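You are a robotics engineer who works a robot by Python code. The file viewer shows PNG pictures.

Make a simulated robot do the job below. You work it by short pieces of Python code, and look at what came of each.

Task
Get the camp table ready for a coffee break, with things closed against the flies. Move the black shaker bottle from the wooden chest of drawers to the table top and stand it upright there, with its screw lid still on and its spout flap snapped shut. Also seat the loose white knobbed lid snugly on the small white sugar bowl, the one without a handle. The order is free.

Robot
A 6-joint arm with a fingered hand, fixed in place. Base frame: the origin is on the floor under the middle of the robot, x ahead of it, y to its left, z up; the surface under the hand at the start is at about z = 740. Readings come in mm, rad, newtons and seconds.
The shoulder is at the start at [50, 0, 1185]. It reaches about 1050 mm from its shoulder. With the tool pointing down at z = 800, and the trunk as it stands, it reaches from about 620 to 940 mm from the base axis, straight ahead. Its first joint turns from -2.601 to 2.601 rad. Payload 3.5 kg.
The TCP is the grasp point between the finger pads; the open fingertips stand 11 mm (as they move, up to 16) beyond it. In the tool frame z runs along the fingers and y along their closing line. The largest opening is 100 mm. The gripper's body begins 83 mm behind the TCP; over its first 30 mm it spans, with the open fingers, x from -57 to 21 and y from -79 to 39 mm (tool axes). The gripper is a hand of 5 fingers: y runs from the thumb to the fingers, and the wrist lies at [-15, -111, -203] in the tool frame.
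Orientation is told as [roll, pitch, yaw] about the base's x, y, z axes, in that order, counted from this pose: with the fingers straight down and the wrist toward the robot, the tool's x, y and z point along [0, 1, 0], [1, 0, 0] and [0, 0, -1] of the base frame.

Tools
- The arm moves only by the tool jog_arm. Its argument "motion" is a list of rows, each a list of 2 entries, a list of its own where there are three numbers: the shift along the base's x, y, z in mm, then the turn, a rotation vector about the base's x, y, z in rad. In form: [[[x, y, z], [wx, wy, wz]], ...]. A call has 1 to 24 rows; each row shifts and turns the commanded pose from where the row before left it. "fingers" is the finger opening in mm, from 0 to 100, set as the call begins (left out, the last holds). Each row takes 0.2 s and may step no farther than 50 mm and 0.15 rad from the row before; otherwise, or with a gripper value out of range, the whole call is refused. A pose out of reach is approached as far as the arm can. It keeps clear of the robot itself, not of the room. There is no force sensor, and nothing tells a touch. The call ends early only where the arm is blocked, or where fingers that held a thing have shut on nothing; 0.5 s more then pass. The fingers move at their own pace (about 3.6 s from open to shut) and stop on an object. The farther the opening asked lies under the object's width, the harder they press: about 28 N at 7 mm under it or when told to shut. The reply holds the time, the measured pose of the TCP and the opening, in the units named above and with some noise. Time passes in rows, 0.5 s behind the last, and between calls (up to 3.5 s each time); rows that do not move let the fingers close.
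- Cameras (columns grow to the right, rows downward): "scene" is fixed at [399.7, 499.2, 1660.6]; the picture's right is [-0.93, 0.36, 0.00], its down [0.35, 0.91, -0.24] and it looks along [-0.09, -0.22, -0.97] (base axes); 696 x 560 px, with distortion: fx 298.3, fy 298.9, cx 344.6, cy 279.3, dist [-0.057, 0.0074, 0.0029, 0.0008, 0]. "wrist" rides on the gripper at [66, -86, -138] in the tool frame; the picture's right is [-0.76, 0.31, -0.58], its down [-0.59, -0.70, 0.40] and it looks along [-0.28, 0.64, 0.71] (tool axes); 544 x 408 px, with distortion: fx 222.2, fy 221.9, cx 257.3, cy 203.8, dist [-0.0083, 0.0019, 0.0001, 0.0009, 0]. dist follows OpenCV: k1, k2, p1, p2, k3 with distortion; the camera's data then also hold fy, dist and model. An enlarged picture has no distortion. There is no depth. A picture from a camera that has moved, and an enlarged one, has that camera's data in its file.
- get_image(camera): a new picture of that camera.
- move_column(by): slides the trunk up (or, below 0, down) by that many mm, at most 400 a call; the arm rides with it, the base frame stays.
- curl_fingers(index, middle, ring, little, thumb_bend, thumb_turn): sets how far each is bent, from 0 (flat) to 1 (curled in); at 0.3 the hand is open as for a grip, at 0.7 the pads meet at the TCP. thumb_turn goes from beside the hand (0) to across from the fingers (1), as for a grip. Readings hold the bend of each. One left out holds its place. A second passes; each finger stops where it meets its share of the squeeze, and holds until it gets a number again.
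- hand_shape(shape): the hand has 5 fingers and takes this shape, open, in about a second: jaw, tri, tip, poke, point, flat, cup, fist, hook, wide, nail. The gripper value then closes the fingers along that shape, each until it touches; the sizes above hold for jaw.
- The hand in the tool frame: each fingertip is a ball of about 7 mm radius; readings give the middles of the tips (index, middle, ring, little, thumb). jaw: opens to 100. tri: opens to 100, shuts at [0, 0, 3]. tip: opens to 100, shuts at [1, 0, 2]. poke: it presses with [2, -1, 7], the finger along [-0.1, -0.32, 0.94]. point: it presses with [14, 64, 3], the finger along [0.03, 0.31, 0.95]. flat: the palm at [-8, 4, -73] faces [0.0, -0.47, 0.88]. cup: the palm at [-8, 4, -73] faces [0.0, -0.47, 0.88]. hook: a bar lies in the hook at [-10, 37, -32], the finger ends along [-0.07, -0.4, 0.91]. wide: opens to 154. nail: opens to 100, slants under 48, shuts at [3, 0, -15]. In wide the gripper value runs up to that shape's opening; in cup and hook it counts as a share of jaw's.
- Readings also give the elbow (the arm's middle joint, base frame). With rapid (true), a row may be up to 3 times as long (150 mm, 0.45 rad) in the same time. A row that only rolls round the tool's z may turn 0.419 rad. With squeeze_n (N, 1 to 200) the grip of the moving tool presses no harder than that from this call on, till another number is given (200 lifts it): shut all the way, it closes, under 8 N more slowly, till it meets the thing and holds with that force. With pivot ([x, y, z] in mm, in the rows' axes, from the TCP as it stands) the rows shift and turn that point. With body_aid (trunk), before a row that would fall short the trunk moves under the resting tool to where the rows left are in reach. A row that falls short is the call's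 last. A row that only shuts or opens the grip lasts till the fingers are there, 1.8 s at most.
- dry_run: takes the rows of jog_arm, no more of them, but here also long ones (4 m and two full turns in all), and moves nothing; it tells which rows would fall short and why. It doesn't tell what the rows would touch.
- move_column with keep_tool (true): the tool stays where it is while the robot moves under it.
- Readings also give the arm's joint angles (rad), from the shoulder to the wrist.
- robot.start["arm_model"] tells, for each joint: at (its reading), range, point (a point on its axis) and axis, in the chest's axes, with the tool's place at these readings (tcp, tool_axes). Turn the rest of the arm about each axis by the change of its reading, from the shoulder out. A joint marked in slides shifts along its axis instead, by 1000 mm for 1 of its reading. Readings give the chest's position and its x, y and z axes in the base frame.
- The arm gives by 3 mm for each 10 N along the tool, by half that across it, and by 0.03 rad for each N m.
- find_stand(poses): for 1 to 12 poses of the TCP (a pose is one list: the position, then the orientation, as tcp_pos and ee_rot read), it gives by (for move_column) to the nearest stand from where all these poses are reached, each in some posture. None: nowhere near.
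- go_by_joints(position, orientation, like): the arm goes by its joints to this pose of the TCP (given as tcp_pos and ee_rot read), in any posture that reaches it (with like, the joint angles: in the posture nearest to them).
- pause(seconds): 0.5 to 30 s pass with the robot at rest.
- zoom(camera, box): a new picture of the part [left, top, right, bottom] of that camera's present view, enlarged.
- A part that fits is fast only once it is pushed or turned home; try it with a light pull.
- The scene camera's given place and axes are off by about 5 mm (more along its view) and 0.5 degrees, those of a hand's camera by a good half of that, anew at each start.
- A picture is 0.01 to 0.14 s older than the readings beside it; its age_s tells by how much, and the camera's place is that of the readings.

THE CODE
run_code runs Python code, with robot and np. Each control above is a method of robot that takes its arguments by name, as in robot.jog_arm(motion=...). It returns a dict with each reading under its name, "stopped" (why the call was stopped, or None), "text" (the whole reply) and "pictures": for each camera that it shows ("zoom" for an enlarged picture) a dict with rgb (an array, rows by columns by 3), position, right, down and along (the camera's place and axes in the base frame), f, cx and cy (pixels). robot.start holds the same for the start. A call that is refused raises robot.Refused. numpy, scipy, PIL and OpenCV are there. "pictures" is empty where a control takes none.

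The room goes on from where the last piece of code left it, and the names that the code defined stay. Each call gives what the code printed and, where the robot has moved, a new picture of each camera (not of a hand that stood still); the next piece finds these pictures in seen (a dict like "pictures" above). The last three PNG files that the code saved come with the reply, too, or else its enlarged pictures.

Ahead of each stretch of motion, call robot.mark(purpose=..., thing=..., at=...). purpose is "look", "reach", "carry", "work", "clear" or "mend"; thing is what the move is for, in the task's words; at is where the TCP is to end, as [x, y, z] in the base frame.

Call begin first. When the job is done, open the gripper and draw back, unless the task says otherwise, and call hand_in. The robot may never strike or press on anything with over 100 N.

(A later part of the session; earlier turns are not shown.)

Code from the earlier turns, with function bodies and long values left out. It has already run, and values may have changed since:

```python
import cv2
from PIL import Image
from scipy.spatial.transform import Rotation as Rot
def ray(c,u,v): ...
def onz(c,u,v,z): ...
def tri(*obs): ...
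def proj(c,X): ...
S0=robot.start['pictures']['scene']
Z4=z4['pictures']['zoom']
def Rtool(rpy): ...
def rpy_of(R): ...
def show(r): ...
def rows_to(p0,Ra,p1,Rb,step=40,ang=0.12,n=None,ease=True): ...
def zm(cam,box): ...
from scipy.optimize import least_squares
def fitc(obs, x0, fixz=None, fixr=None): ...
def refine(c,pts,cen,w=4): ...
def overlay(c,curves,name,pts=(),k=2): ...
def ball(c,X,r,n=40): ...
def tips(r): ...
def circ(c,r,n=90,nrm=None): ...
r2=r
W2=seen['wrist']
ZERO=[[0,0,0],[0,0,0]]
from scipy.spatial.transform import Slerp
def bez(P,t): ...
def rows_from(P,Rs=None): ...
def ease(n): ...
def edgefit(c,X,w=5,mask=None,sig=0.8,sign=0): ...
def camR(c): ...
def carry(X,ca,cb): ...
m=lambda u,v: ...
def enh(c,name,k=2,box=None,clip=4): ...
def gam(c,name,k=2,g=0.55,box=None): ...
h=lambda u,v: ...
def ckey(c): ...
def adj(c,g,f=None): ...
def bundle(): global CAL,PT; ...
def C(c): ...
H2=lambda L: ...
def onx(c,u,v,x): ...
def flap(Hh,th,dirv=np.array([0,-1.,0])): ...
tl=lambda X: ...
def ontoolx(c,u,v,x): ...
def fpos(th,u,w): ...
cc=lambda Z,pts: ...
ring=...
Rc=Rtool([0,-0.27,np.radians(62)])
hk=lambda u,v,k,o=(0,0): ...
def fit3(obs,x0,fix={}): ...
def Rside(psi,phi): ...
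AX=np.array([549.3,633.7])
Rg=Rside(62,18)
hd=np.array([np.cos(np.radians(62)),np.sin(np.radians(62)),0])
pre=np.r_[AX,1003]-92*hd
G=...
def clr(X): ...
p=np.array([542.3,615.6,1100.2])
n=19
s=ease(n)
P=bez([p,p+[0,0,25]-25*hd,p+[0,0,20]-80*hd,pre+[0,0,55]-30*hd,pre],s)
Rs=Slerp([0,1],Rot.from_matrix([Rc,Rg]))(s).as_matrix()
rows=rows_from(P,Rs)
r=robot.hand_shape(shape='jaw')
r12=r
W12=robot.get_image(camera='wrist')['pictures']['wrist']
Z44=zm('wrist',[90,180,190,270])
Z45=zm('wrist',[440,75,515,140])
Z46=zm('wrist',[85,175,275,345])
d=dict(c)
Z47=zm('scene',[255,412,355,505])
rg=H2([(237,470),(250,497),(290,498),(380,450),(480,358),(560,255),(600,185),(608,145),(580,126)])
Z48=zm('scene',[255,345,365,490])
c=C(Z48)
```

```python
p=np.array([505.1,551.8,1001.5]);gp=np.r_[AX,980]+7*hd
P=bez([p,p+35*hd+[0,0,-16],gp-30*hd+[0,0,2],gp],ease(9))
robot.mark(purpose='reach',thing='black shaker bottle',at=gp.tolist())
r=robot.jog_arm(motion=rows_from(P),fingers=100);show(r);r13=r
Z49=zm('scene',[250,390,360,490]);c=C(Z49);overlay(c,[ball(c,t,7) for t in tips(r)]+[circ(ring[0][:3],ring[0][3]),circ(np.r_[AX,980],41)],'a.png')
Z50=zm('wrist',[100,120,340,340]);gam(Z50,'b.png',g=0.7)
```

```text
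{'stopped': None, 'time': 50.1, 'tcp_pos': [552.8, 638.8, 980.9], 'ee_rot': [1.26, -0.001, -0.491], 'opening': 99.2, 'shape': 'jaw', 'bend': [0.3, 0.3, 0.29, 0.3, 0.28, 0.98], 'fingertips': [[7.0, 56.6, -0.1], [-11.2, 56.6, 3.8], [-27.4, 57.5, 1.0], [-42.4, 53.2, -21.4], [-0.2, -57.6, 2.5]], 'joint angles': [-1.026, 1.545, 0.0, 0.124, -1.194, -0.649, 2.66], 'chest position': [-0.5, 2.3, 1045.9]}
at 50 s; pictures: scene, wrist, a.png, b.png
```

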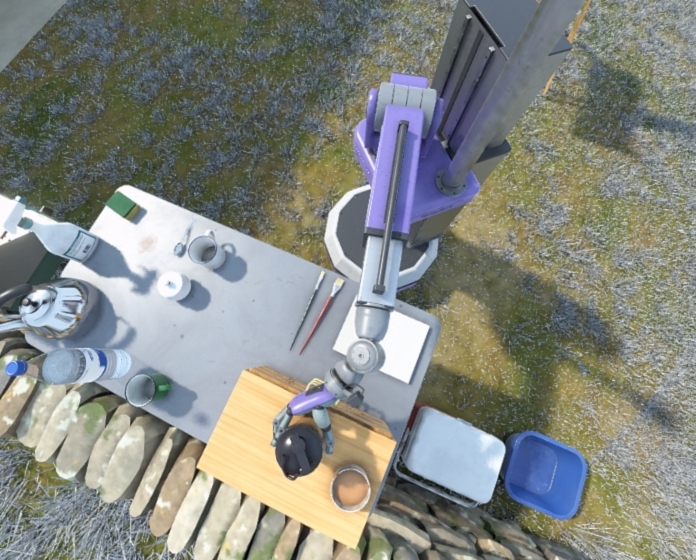

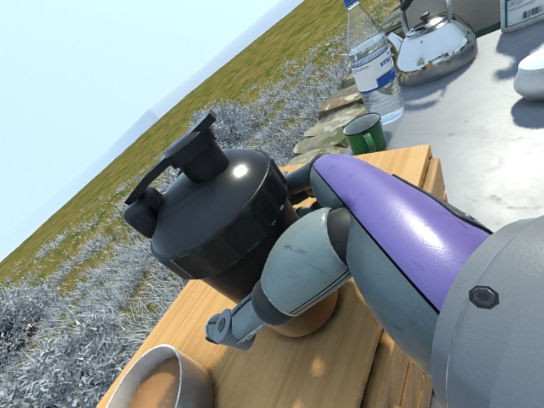

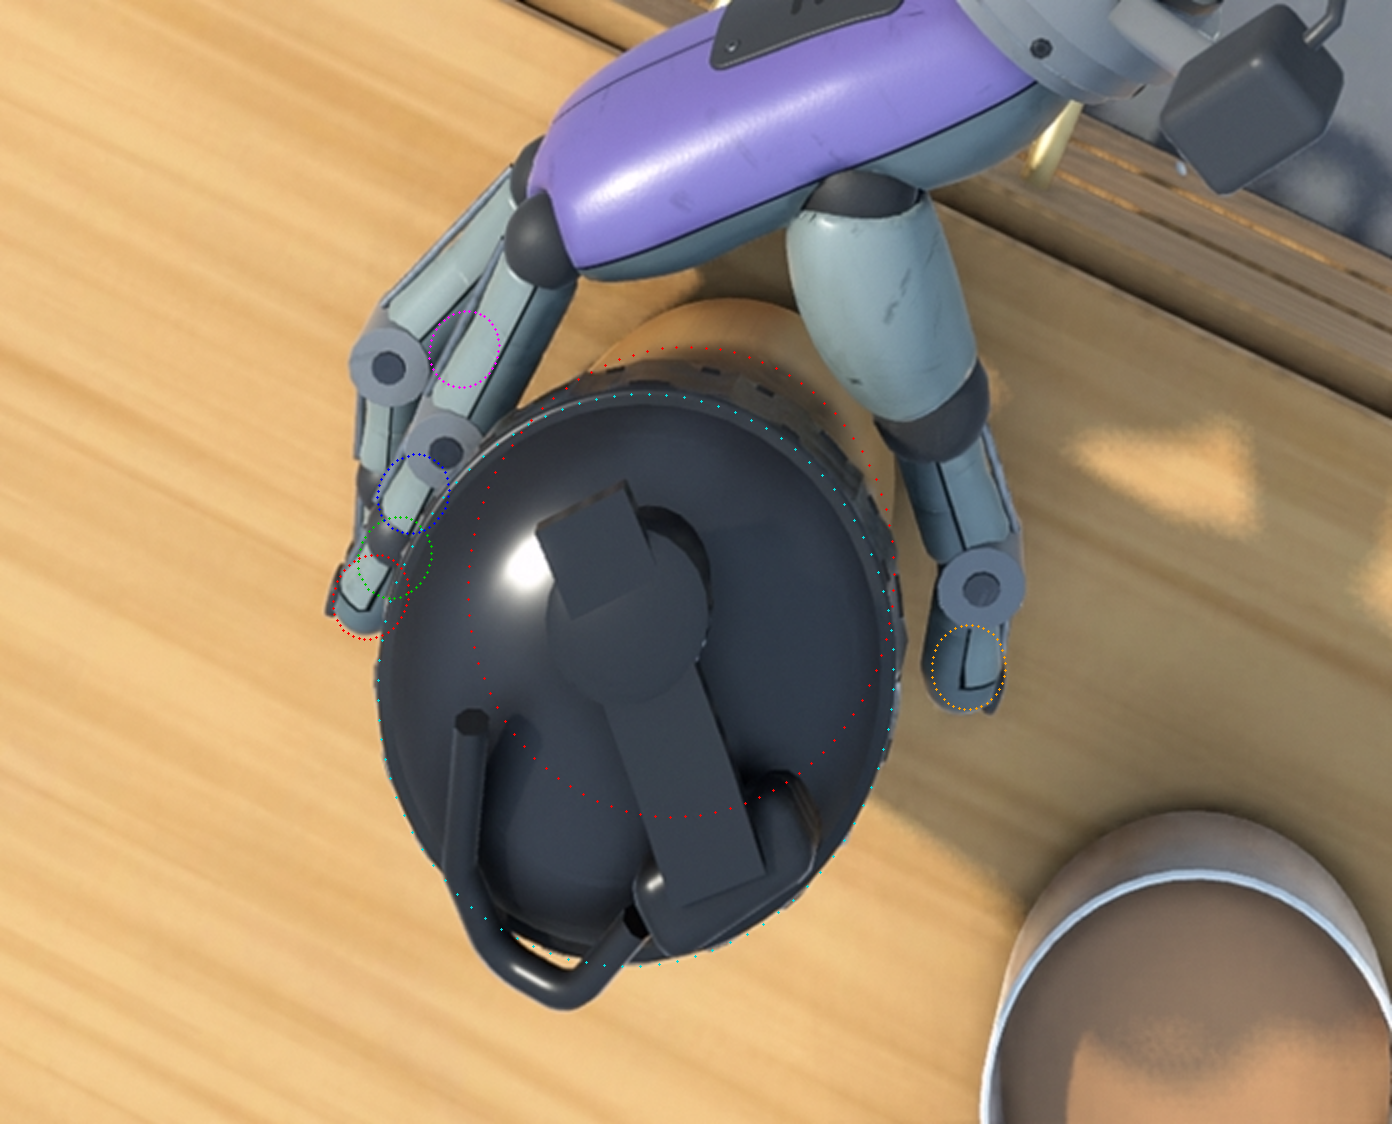

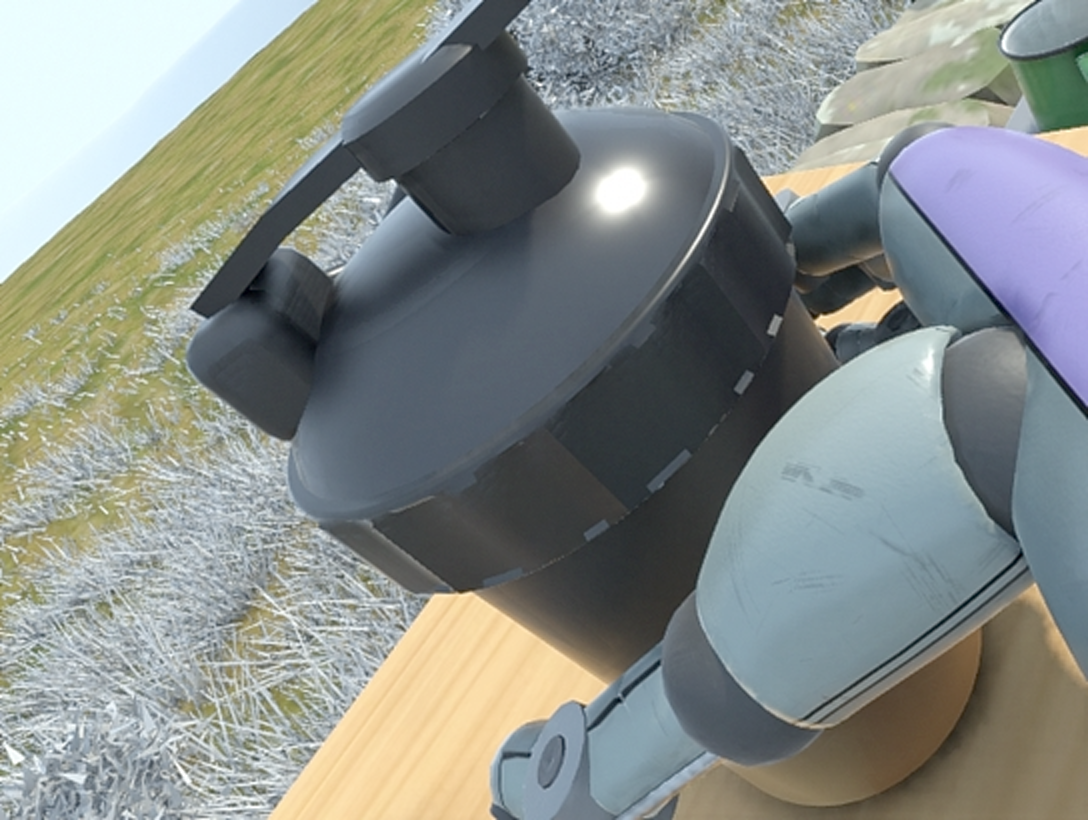

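```python
r=robot.jog_arm(motion=[ZERO],fingers=55,squeeze_n=22);show(r);r14=r
Z51=zm('scene',[250,390,360,490]);c=C(Z51);overlay(c,[ball(c,t,7) for t in tips(r)]+[circ(ring[0][:3],ring[0][3]),circ(np.r_[AX,980],41)],'a.png')
Z52=zm('wrist',[100,120,340,340]);gam(Z52,'b.png',g=0.7)
```

```text
{'stopped': None, 'time': 51.6, 'tcp_pos': [552.6, 638.6, 980.8], 'ee_rot': [1.26, -0.001, -0.491], 'opening': 64.9, 'shape': 'jaw', 'bend': [0.42, 0.45, 0.45, 0.46, 0.43, 0.99], 'fingertips': [[6.6, 42.8, 2.9], [-10.9, 39.5, 3.7], [-27.5, 39.5, -0.1], [-42.1, 37.8, -14.0], [0.5, -43.9, 2.1]], 'joint angles': [-1.026, 1.545, 0.0, 0.122, -1.196, -0.649, 2.662], 'chest position': [-0.6, 2.3, 1045.8]}
at 52 s; pictures: scene, wrist, a.png, b.png
```

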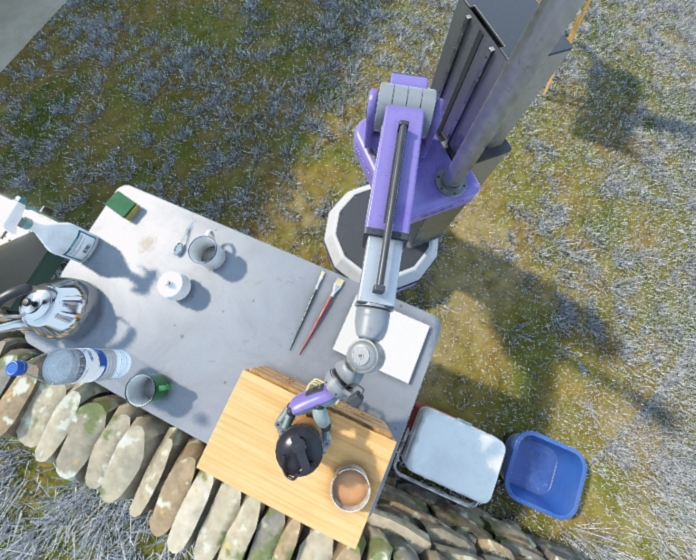

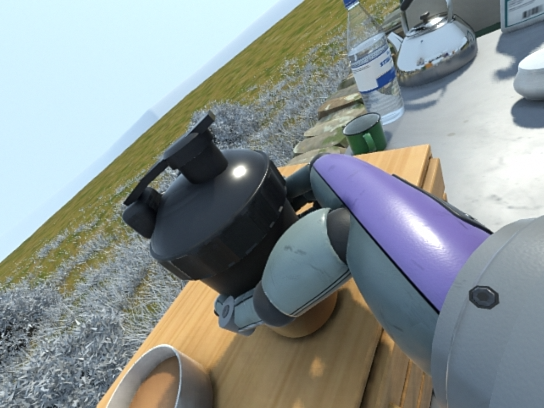

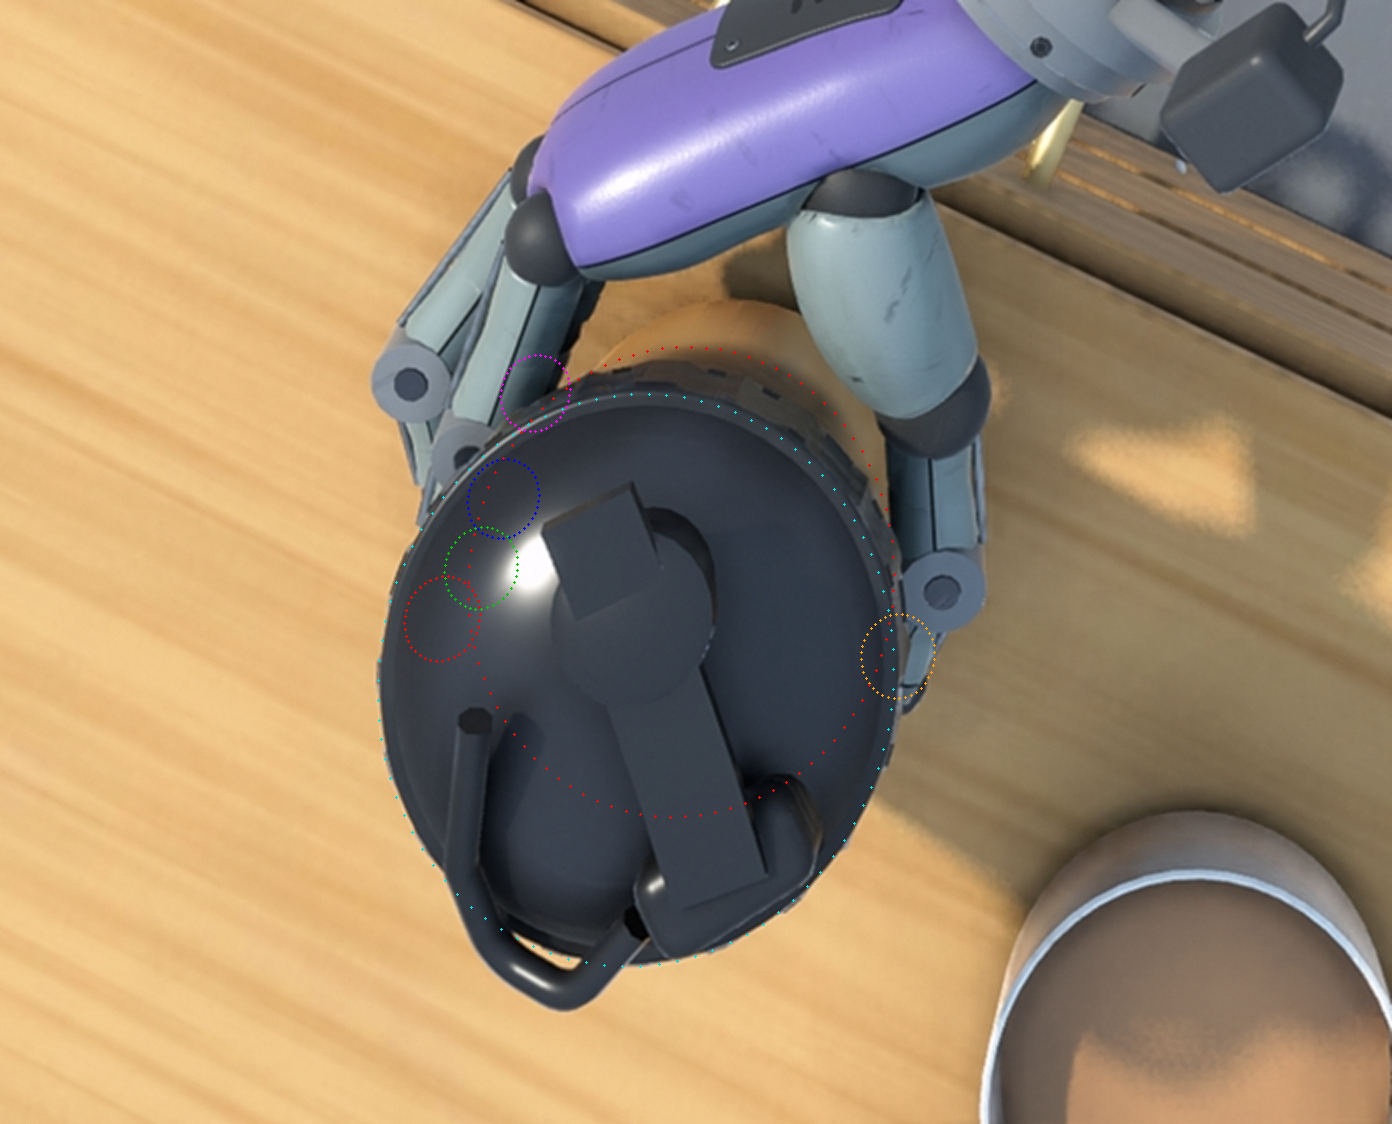

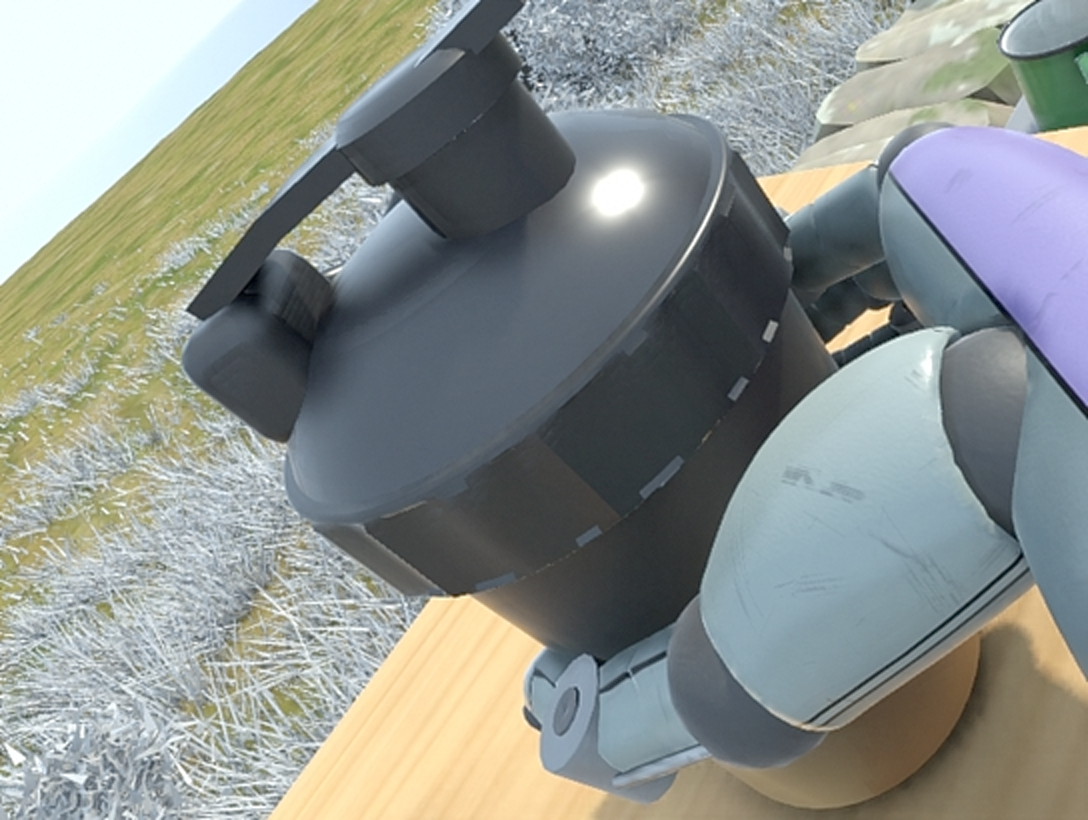

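```python
M=robot.start['arm_model']
def fk(q):
    p=np.array(M['tcp'],float);R=np.array(M['tool_axes'],float).T
    for i in range(6,-1,-1):
        a=np.array(M['axis'][i],float);dq=q[i]-M['at'][i]
        if not a.any():continue
        if M['slides'][i]:p=p+1000*dq*a
        else:
            Q=Rot.from_rotvec(a*dq).as_matrix();o=np.array(M['point'][i]);p=o+Q@(p-o);R=Q@R
    return p,R
def ik(p,R,q0,ch=1046):
    f=lambda q:np.r_[fk(q)[0]+[0,0,ch]-p,200*Rot.from_matrix(fk(q)[1]@R.T).as_rotvec(),q[2]]
    return least_squares(f,q0).x
q0=r['joint angles']
for psi in (34,25,15,5):
    for ch in (1046,930):
        print(psi,ch,ik(np.array([720,300,813]),Rside(psi,18),q0,ch))
print(proj(C(S0),[[720,300,740]]))
```

```text
34 1046 [-0.567  1.232 -0.     0.079 -1.613 -0.621  3.182]
34 930 [-0.567  1.44  -0.     0.052 -1.328 -0.642  2.831]
25 1046 [-0.622  1.244 -0.     0.097 -1.53  -0.822  3.165]
25 930 [-0.622  1.444  0.     0.071 -1.349 -0.848  2.896]
15 1046 [-0.67   1.259  0.     0.125 -1.461 -1.034  3.166]
15 930 [-0.67   1.451 -0.     0.1   -1.352 -1.066  2.948]
5 1046 [-0.705  1.275 -0.     0.157 -1.404 -1.234  3.179]
5 930 [-0.705  1.457  0.     0.133 -1.344 -1.27   2.991]
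[[225.429 329.53 ]]
at 52 s; pictures: none, as the robot has not moved
```

```python
robot.mark(purpose='carry',thing='black shaker bottle',at=[720,300,813])
r=robot.jog_arm(motion=[[[0,0,30*x],[0,0,0]] for x in np.diff(ease(5))]);show(r);r15=r
Z53=zm('wrist',[100,120,340,340])
Image.fromarray(np.hstack([gam(Z52,None,1.4,0.7),gam(Z53,None,1.4,0.7)])).save('a.png')
```

```text
{'stopped': None, 'time': 53.0, 'tcp_pos': [554.4, 638.8, 1010.8], 'ee_rot': [1.258, 0.0, -0.494], 'opening': 63.4, 'shape': 'jaw', 'bend': [0.42, 0.45, 0.44, 0.47, 0.43, 0.99], 'fingertips': [[6.6, 42.8, 2.9], [-10.9, 39.5, 3.7], [-27.8, 39.6, 0.1], [-42.1, 37.8, -14.0], [0.5, -42.6, 4.2]], 'joint angles': [-1.028, 1.593, 0.0, 0.122, -1.134, -0.67, 2.587], 'chest position': [-0.4, 2.5, 1045.8]}
at 53 s; pictures: scene, wrist, a.png
```

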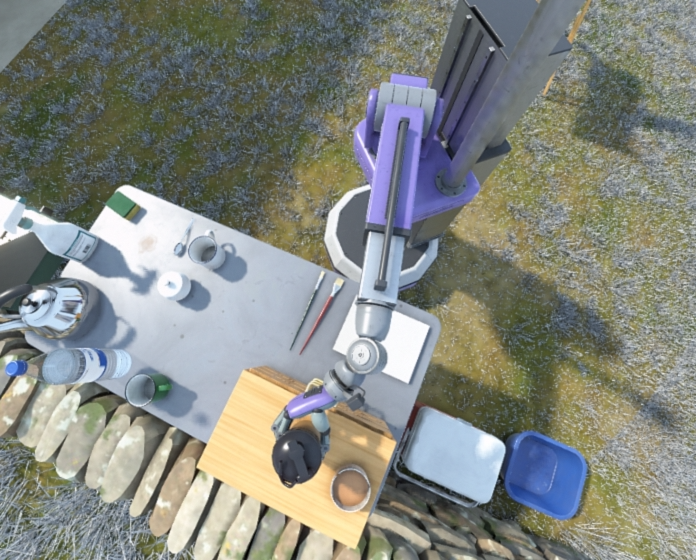

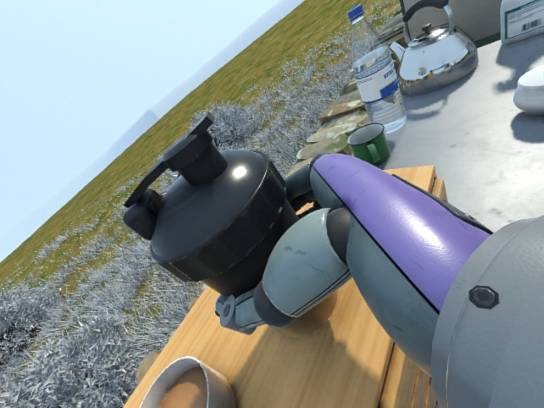

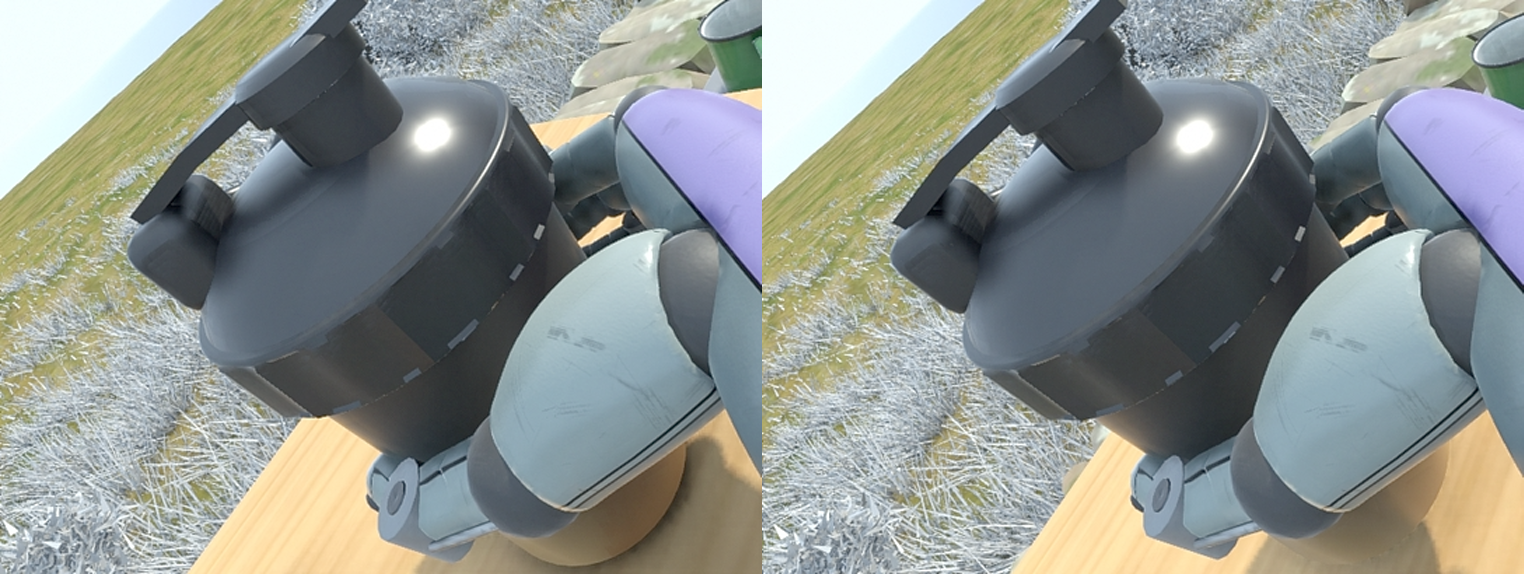

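```python
p=np.array([553.2,638.8,1010.8]);g=np.array([720,300,985.]);Rp=Rside(34,18);s=ease(16)
P=bez([p,p+[50,-100,12],g+[-45,110,42],g],s);Rs=Slerp([0,1],Rot.from_matrix([Rg,Rp]))(s).as_matrix();print(P[6:])
rows=rows_from(P,Rs);d=robot.dry_run(motion=rows);print(d['text']);assert 'every row is in reach' in d['text']
robot.mark(purpose='carry',thing='black shaker bottle',at=[720,300,813])
r=robot.jog_arm(motion=rows);show(r)
assert r['stopped'] is None and 60<r['opening']<68 and np.linalg.norm(np.array(r['tcp_pos'])-g)<6
r=robot.move_column(by=-155);show(r);r16=r
Z54=zm('wrist',[100,120,340,340]);Z55=zm('wrist',[230,260,390,400]);Z56=zm('scene',[160,280,280,380])
Image.fromarray(np.hstack([gam(Z52,None,1.4,0.7),gam(Z54,None,1.4,0.7)])).save('a.png');gam(Z55,'b.png',g=0.8);gam(Z56,'c.png',g=0.8)
```

```text
[[ 605.669  536.736 1018.632]
 [ 621.76   505.688 1018.987]
 [ 638.475  473.15  1018.15 ]
 [ 655.06   440.351 1015.903]
 [ 670.776  408.553 1012.208]
 [ 684.97   378.978 1007.247]
 [ 697.129  352.758 1001.45 ]
 [ 706.895  330.897  995.478]
 [ 714.055  314.28   990.161]
 [ 718.474  303.713  986.398]
 [ 720.     300.     985.   ]]
every row is in reach
fingertips at the last pose, as now bent (base frame): [[748.0, 268.0, 990.0], [742.0, 269.0, 974.0], [735.0, 263.0, 959.0], [720.0, 255.0, 950.0], [699.0, 339.0, 984.0]]
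{'stopped': None, 'time': 57.3, 'tcp_pos': [719.7, 301.2, 985.4], 'ee_rot': [1.257, 0.0, -0.977], 'opening': 63.5, 'shape': 'jaw', 'bend': [0.42, 0.44, 0.44, 0.47, 0.44, 0.99], 'fingertips': [[6.6, 42.8, 2.9], [-10.9, 39.5, 3.7], [-27.8, 39.6, 0.1], [-42.1, 37.8, -14.0], [0.5, -42.6, 4.2]], 'joint angles': [-0.565, 1.55, 0.0, 0.045, -1.194, -0.672, 2.662], 'chest position': [-0.0, 1.7, 1045.8]}
{'stopped': None, 'time': 59.7, 'tcp_pos': [719.6, 301.7, 831.6], 'ee_rot': [1.257, 0.0, -0.977], 'opening': 62.6, 'shape': 'jaw', 'bend': [0.41, 0.44, 0.44, 0.47, 0.44, 0.99], 'fingertips': [[6.4, 43.4, 2.9], [-10.9, 39.5, 3.7], [-27.8, 39.6, 0.1], [-42.1, 37.8, -14.0], [0.5, -42.6, 4.2]], 'joint angles': [-0.565, 1.555, 0.0, 0.045, -1.189, -0.674, 2.655], 'chest position': [1.6, 1.0, 889.9]}
at 60 s; pictures: scene, wrist, a.png, b.png, c.png
```

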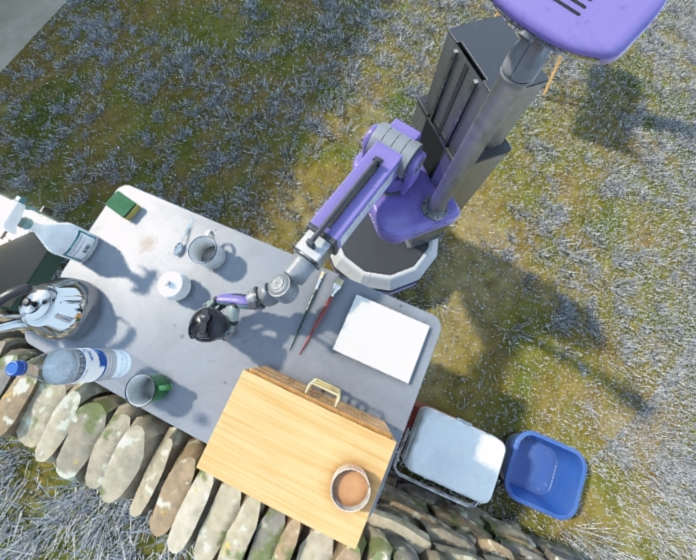

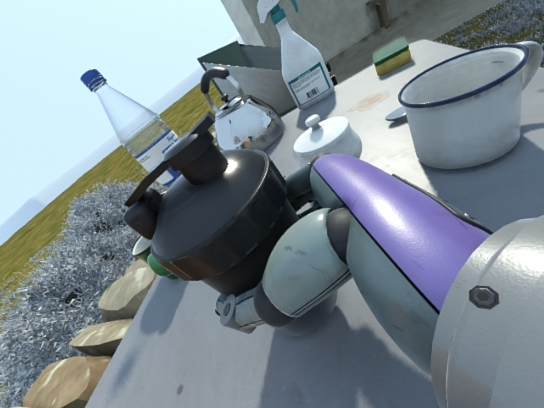

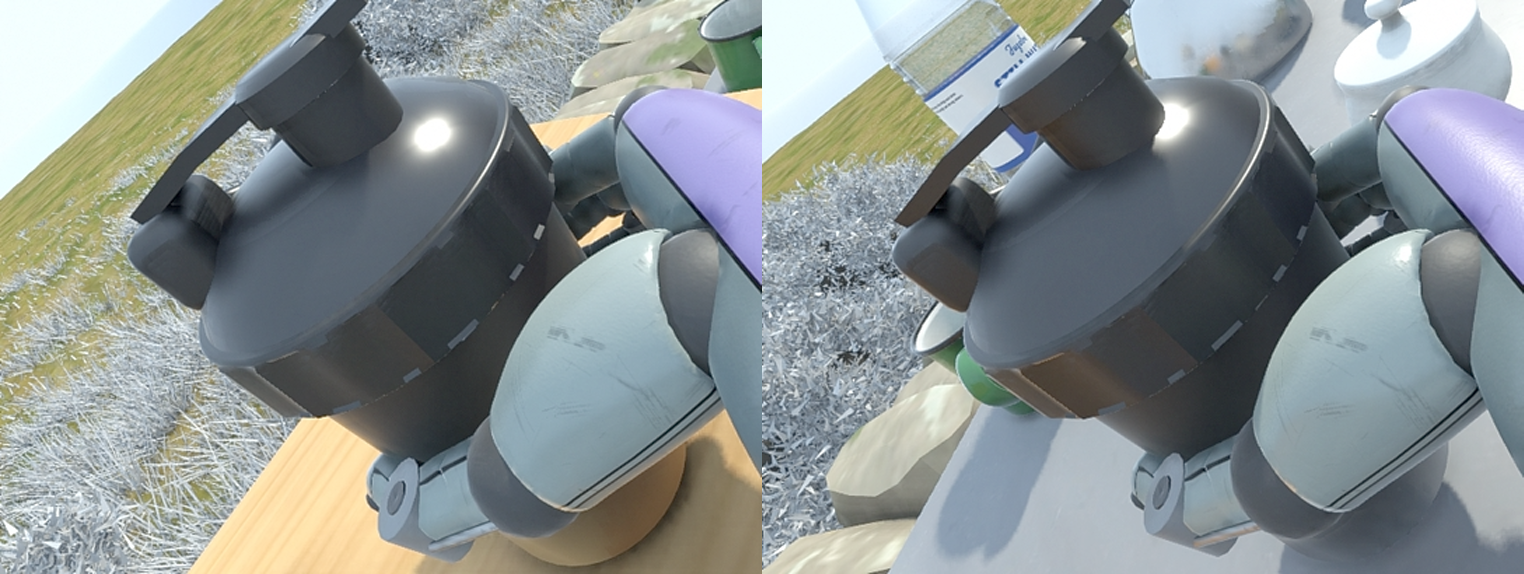

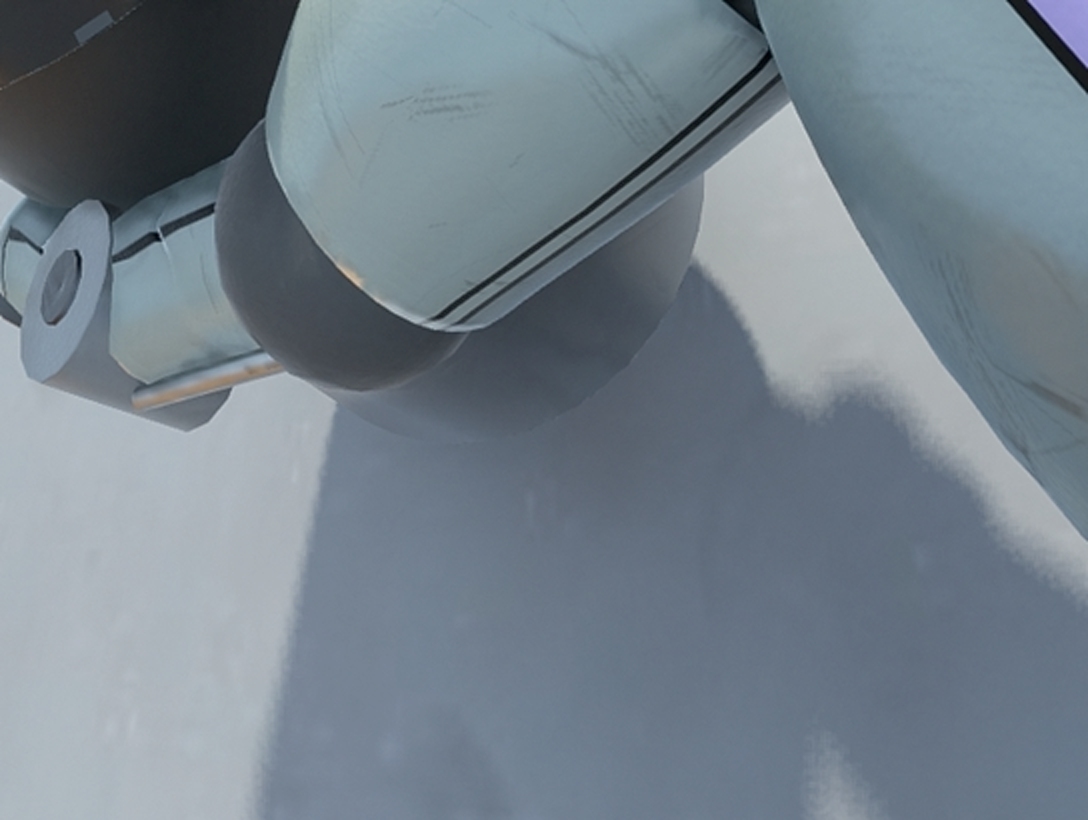

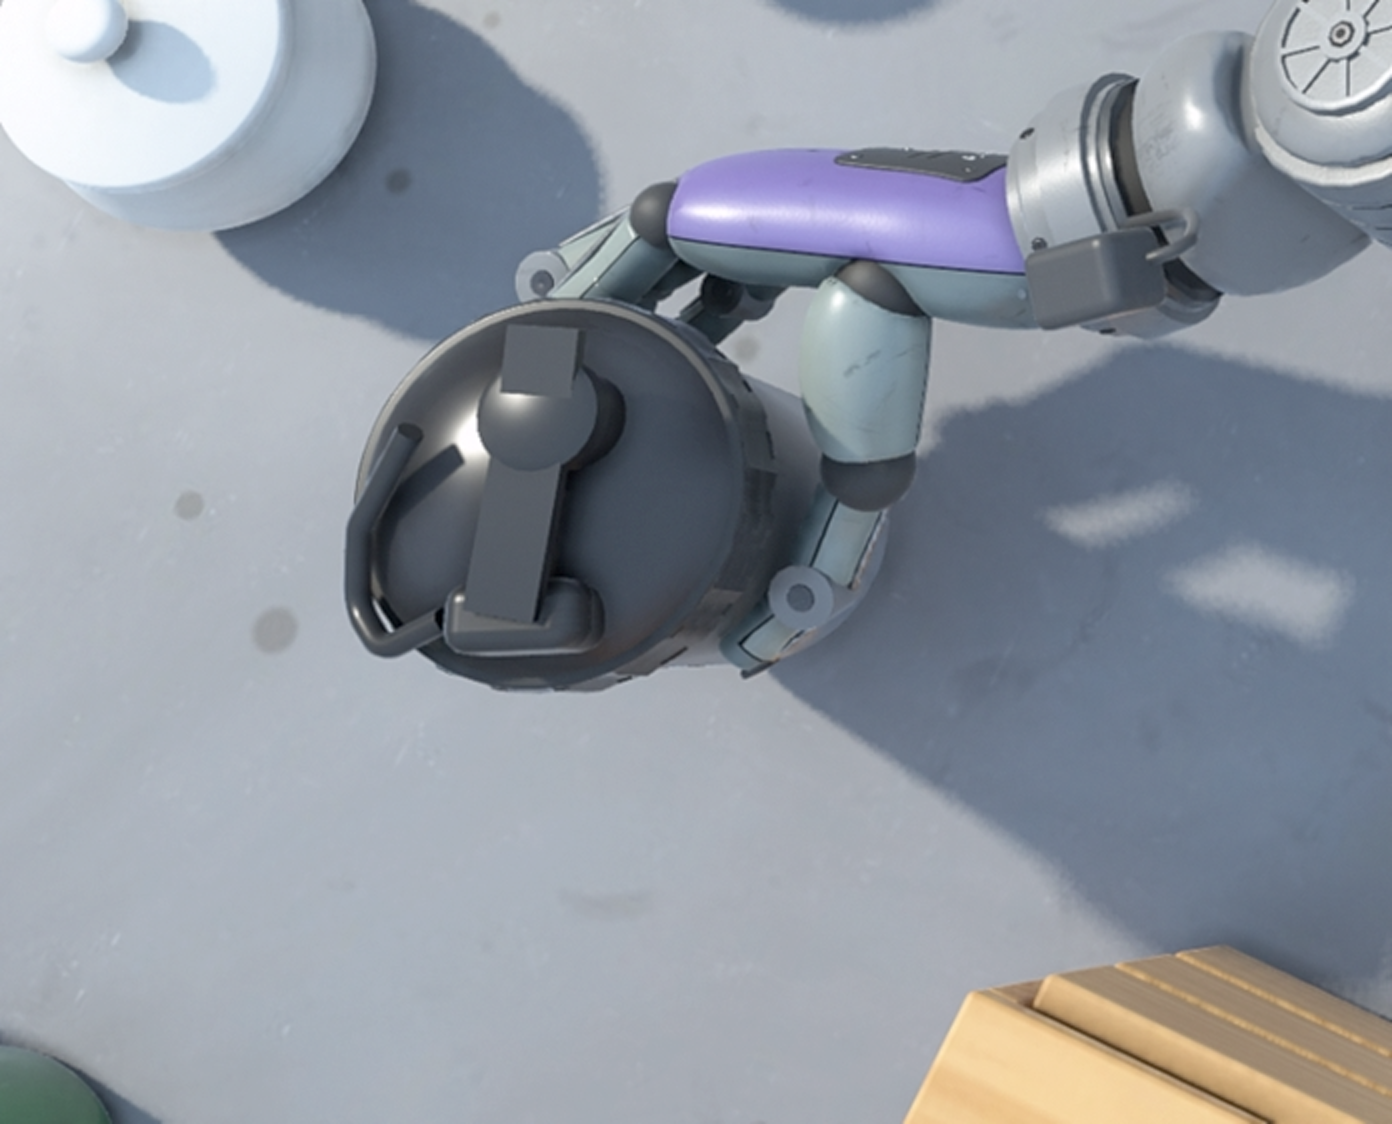

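```python
robot.mark(purpose='carry',thing='black shaker bottle',at=[720,301,812])
r=robot.jog_arm(motion=[[[0,0,-x],[0,0,0]] for x in (3,5,4,3,2.5,2,1.5)]);show(r);r17=r
Z57=zm('wrist',[100,120,340,340]);Z58=zm('wrist',[230,260,390,400])
Image.fromarray(np.hstack([gam(Z54,None,1.4,0.7),gam(Z57,None,1.4,0.7)])).save('a.png');gam(Z58,'b.png',g=0.8)
print(Z57['position']-Z54['position'])
```

```text
{'stopped': None, 'time': 61.4, 'tcp_pos': [720.6, 301.2, 811.6], 'ee_rot': [1.257, 0.0, -0.977], 'opening': 63.1, 'shape': 'jaw', 'bend': [0.41, 0.44, 0.44, 0.47, 0.44, 1.0], 'fingertips': [[6.4, 43.4, 2.9], [-10.9, 39.5, 3.7], [-27.8, 39.6, 0.1], [-42.1, 37.8, -14.0], [-1.0, -43.6, 4.4]], 'joint angles': [-0.565, 1.515, 0.0, 0.045, -1.236, -0.66, 2.716], 'chest position': [1.6, 1.0, 889.9]}
[  0.3   0.4 -19.8]
at 61 s; pictures: scene, wrist, a.png, b.png
```

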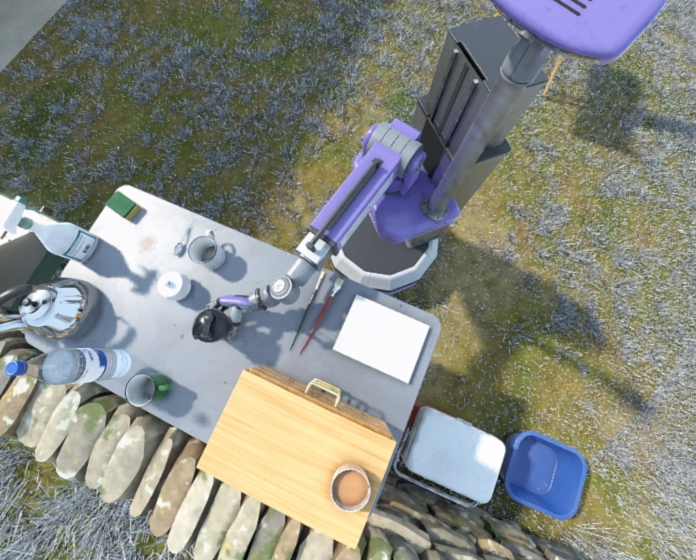

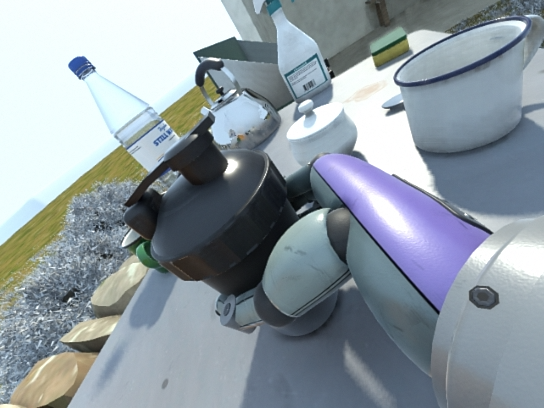

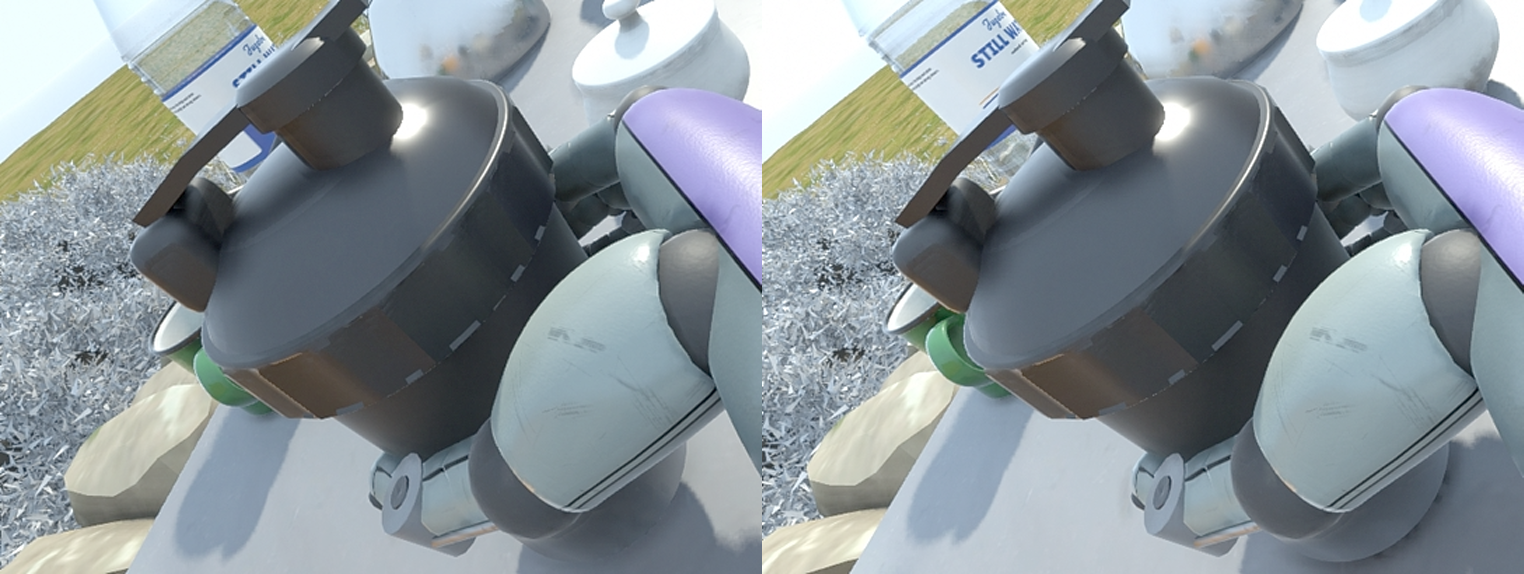

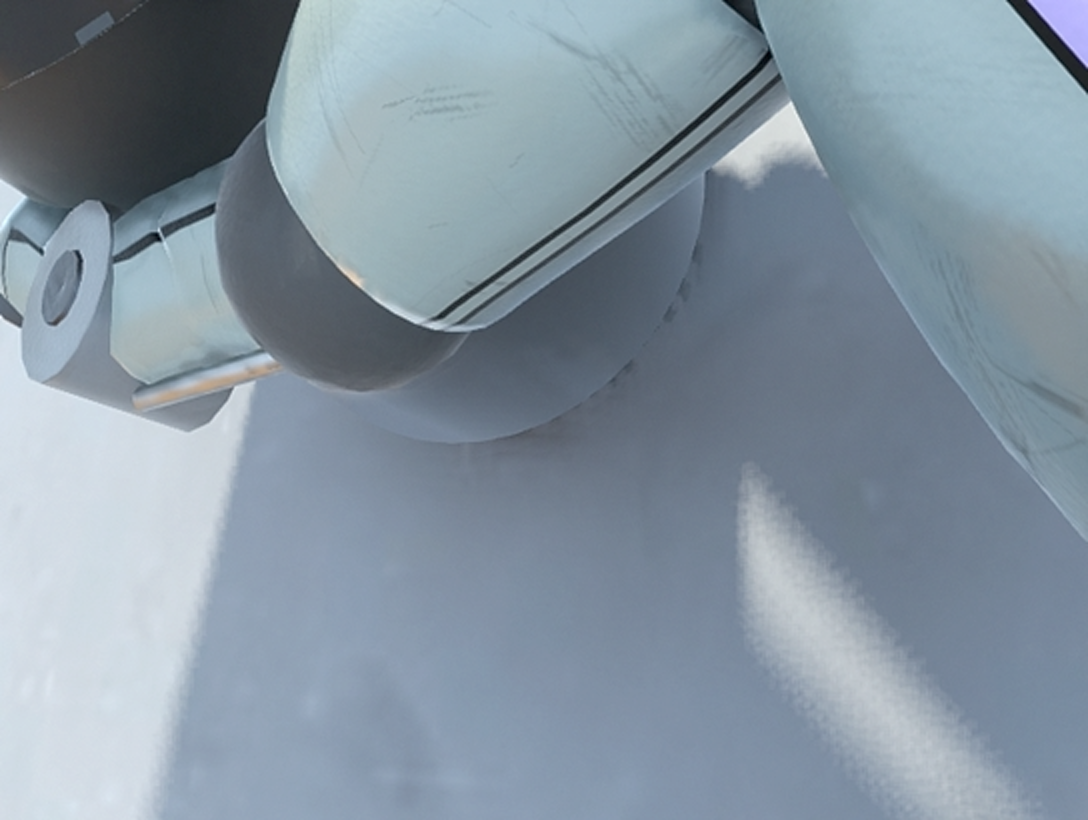

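```python
r=robot.jog_arm(motion=[[[0,0,-1.25],[0,0,0]]]*2);show(r)
Z59=zm('wrist',[100,120,340,340])
def shift(a,b,box):
    f=lambda c:np.float32(c['rgb'][box[1]:box[3],box[0]:box[2]].mean(2));A,B=f(a),f(b)
    Wm=np.eye(2,3,dtype=np.float32);cv2.findTransformECC(A,B,Wm,cv2.MOTION_TRANSLATION,(3,100,1e-6),None,5);return Wm[:,2]
print('shaker in hand',shift(Z54,Z57,[290,150,392,280]),shift(Z57,Z59,[290,150,392,280]),'bowl',shift(Z57,Z59,[390,0,540,60]))
print(proj(Z57,[[819,122,800],[819,122,802.5]]))
Image.fromarray(np.hstack([gam(Z57,None,1.4,0.7),gam(Z59,None,1.4,0.7)])).save('a.png')
```

```text
{'stopped': None, 'time': 62.0, 'tcp_pos': [720.0, 300.1, 809.6], 'ee_rot': [1.259, 0.002, -0.977], 'opening': 63.1, 'shape': 'jaw', 'bend': [0.41, 0.44, 0.44, 0.47, 0.44, 0.99], 'fingertips': [[6.4, 43.4, 2.9], [-10.9, 39.5, 3.7], [-27.8, 39.6, 0.1], [-42.1, 37.8, -14.0], [0.6, -42.5, 3.9]], 'joint angles': [-0.564, 1.511, 0.0, 0.045, -1.237, -0.656, 2.721], 'chest position': [1.4, 0.8, 890.1]}
shaker in hand [0.04  0.129] [ 0.094 -0.808] bowl [-1.967 -1.19 ]
[[453.535   8.503]
 [452.12    5.522]]
at 62 s; pictures: scene, wrist, a.png
```

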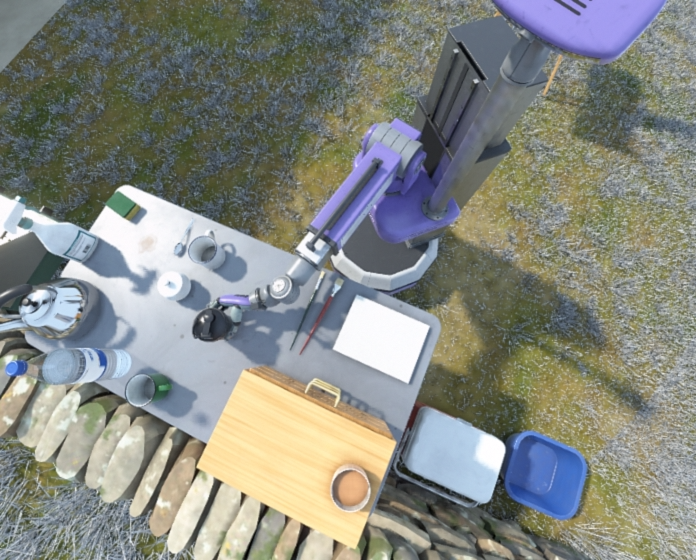

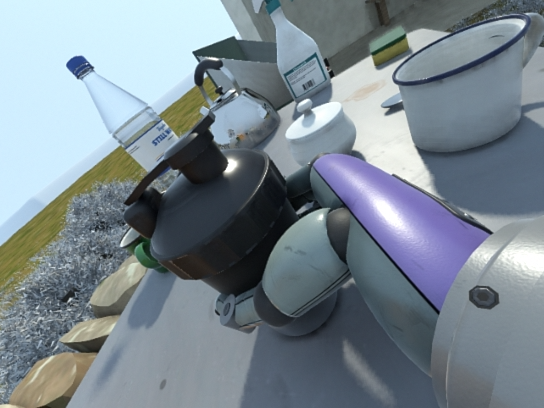

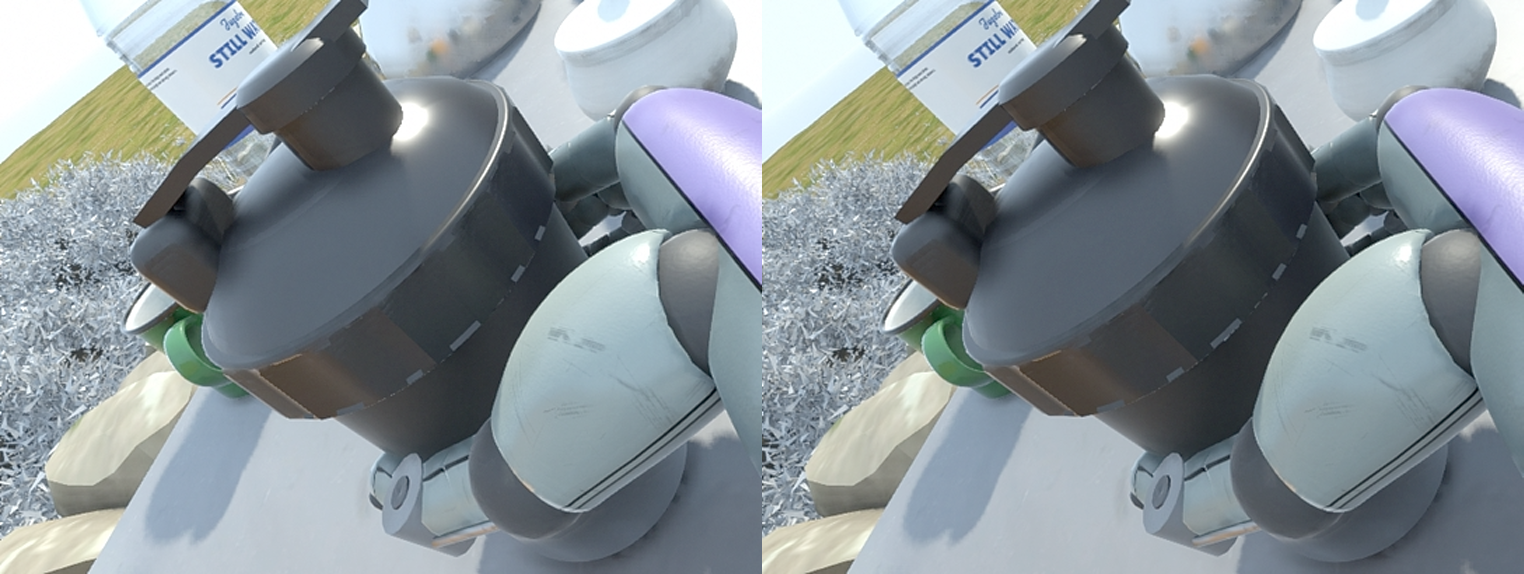

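```python
hp=np.array([np.cos(np.radians(34)),np.sin(np.radians(34)),0]);p=np.array([720,300.7,809.3]);AX=(p-6.5*hp)[:2]
g=p-95*hp+[0,0,165];s=ease(14)
P=bez([p,p-50*hp+[0,0,3],p-65*hp+[0,0,50],g],s);Rs=Slerp([0,1],Rot.from_matrix([Rp,Rside(34,38)]))(s).as_matrix()
HP=np.array([[6,56,0],[-11,57,4],[-28,58,0],[-43,54,-21],[0,-58,3],[16,46,-33],[8,46,-33],[0,-57,-18],[0,-53,-50],[12,37,-72],[-10,55,-35],[-45,45,-50]])
for Pi,Ri in zip(P,Rs):
    X=Pi+HP@Ri.T;rad=np.where(X[:,2]>836,47,36+(X[:,2]-740)*0.07)
    print(Pi,ik(Pi,Ri,r['joint angles'],890)[3:],round((np.linalg.norm(X[:,:2]-AX,axis=1)-rad-8).min()))
rows=rows_from(P,Rs);print(robot.dry_run(motion=rows)['text'])
robot.mark(purpose='clear',thing='black shaker bottle',at=g.tolist())
r=robot.jog_arm(motion=[ZERO],fingers=100);show(r)
Z60=zm('scene',[160,280,280,380])
```

```text
[720.  300.7 809.3] [ 0.048 -1.243 -0.663  2.724] 0
[718.206 299.49  809.459] [ 0.046 -1.235 -0.665  2.713] 0
[713.372 296.229 810.208] [ 0.041 -1.21  -0.672  2.682] -1
[706.462 291.569 812.243] [ 0.034 -1.172 -0.684  2.632] 3
[698.445 286.161 816.459] [ 0.025 -1.122 -0.703  2.566] 9
[690.117 280.543 823.738] [ 0.017 -1.062 -0.73   2.485] 12
[682.013 275.077 834.754] [ 0.01  -0.996 -0.767  2.394] 12
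[674.403 269.944 849.8  ] [ 0.006 -0.929 -0.814  2.298] 17
[667.356 265.191 868.651] [ 0.003 -0.867 -0.87   2.202] 23
[660.851 260.803 890.462] [ 0.003 -0.811 -0.933  2.112] 28
[654.89  256.783 913.734] [ 0.006 -0.767 -0.999  2.031] 34
[649.6   253.214 936.368] [ 0.011 -0.733 -1.06   1.964] 39
[645.267 250.292 955.811] [ 0.016 -0.709 -1.111  1.913] 43
[642.321 248.305 969.314] [ 0.02  -0.696 -1.145  1.88 ] 46
[641.241 247.577 974.3  ] [ 0.021 -0.691 -1.158  1.869] 47
every row is in reach
fingertips at the last pose, as now bent (base frame): [[671.0, 215.0, 975.0], [660.0, 213.0, 961.0], [650.0, 205.0, 950.0], [632.0, 196.0, 947.0], [620.0, 285.0, 969.0]]
{'stopped': None, 'time': 63.6, 'tcp_pos': [719.5, 300.7, 807.2], 'ee_rot': [1.257, 0.0, -0.977], 'opening': 99.5, 'shape': 'jaw', 'bend': [0.3, 0.3, 0.3, 0.3, 0.28, 0.98], 'fingertips': [[6.6, 55.4, 0.3], [-11.0, 56.0, 3.9], [-27.9, 56.6, -0.1], [-42.6, 52.5, -20.8], [1.0, -58.5, 2.5]], 'joint angles': [-0.564, 1.51, 0.0, 0.047, -1.239, -0.658, 2.721], 'chest position': [1.4, 0.9, 890.0]}
at 64 s; pictures: scene, wrist, 136_zoom.png
```

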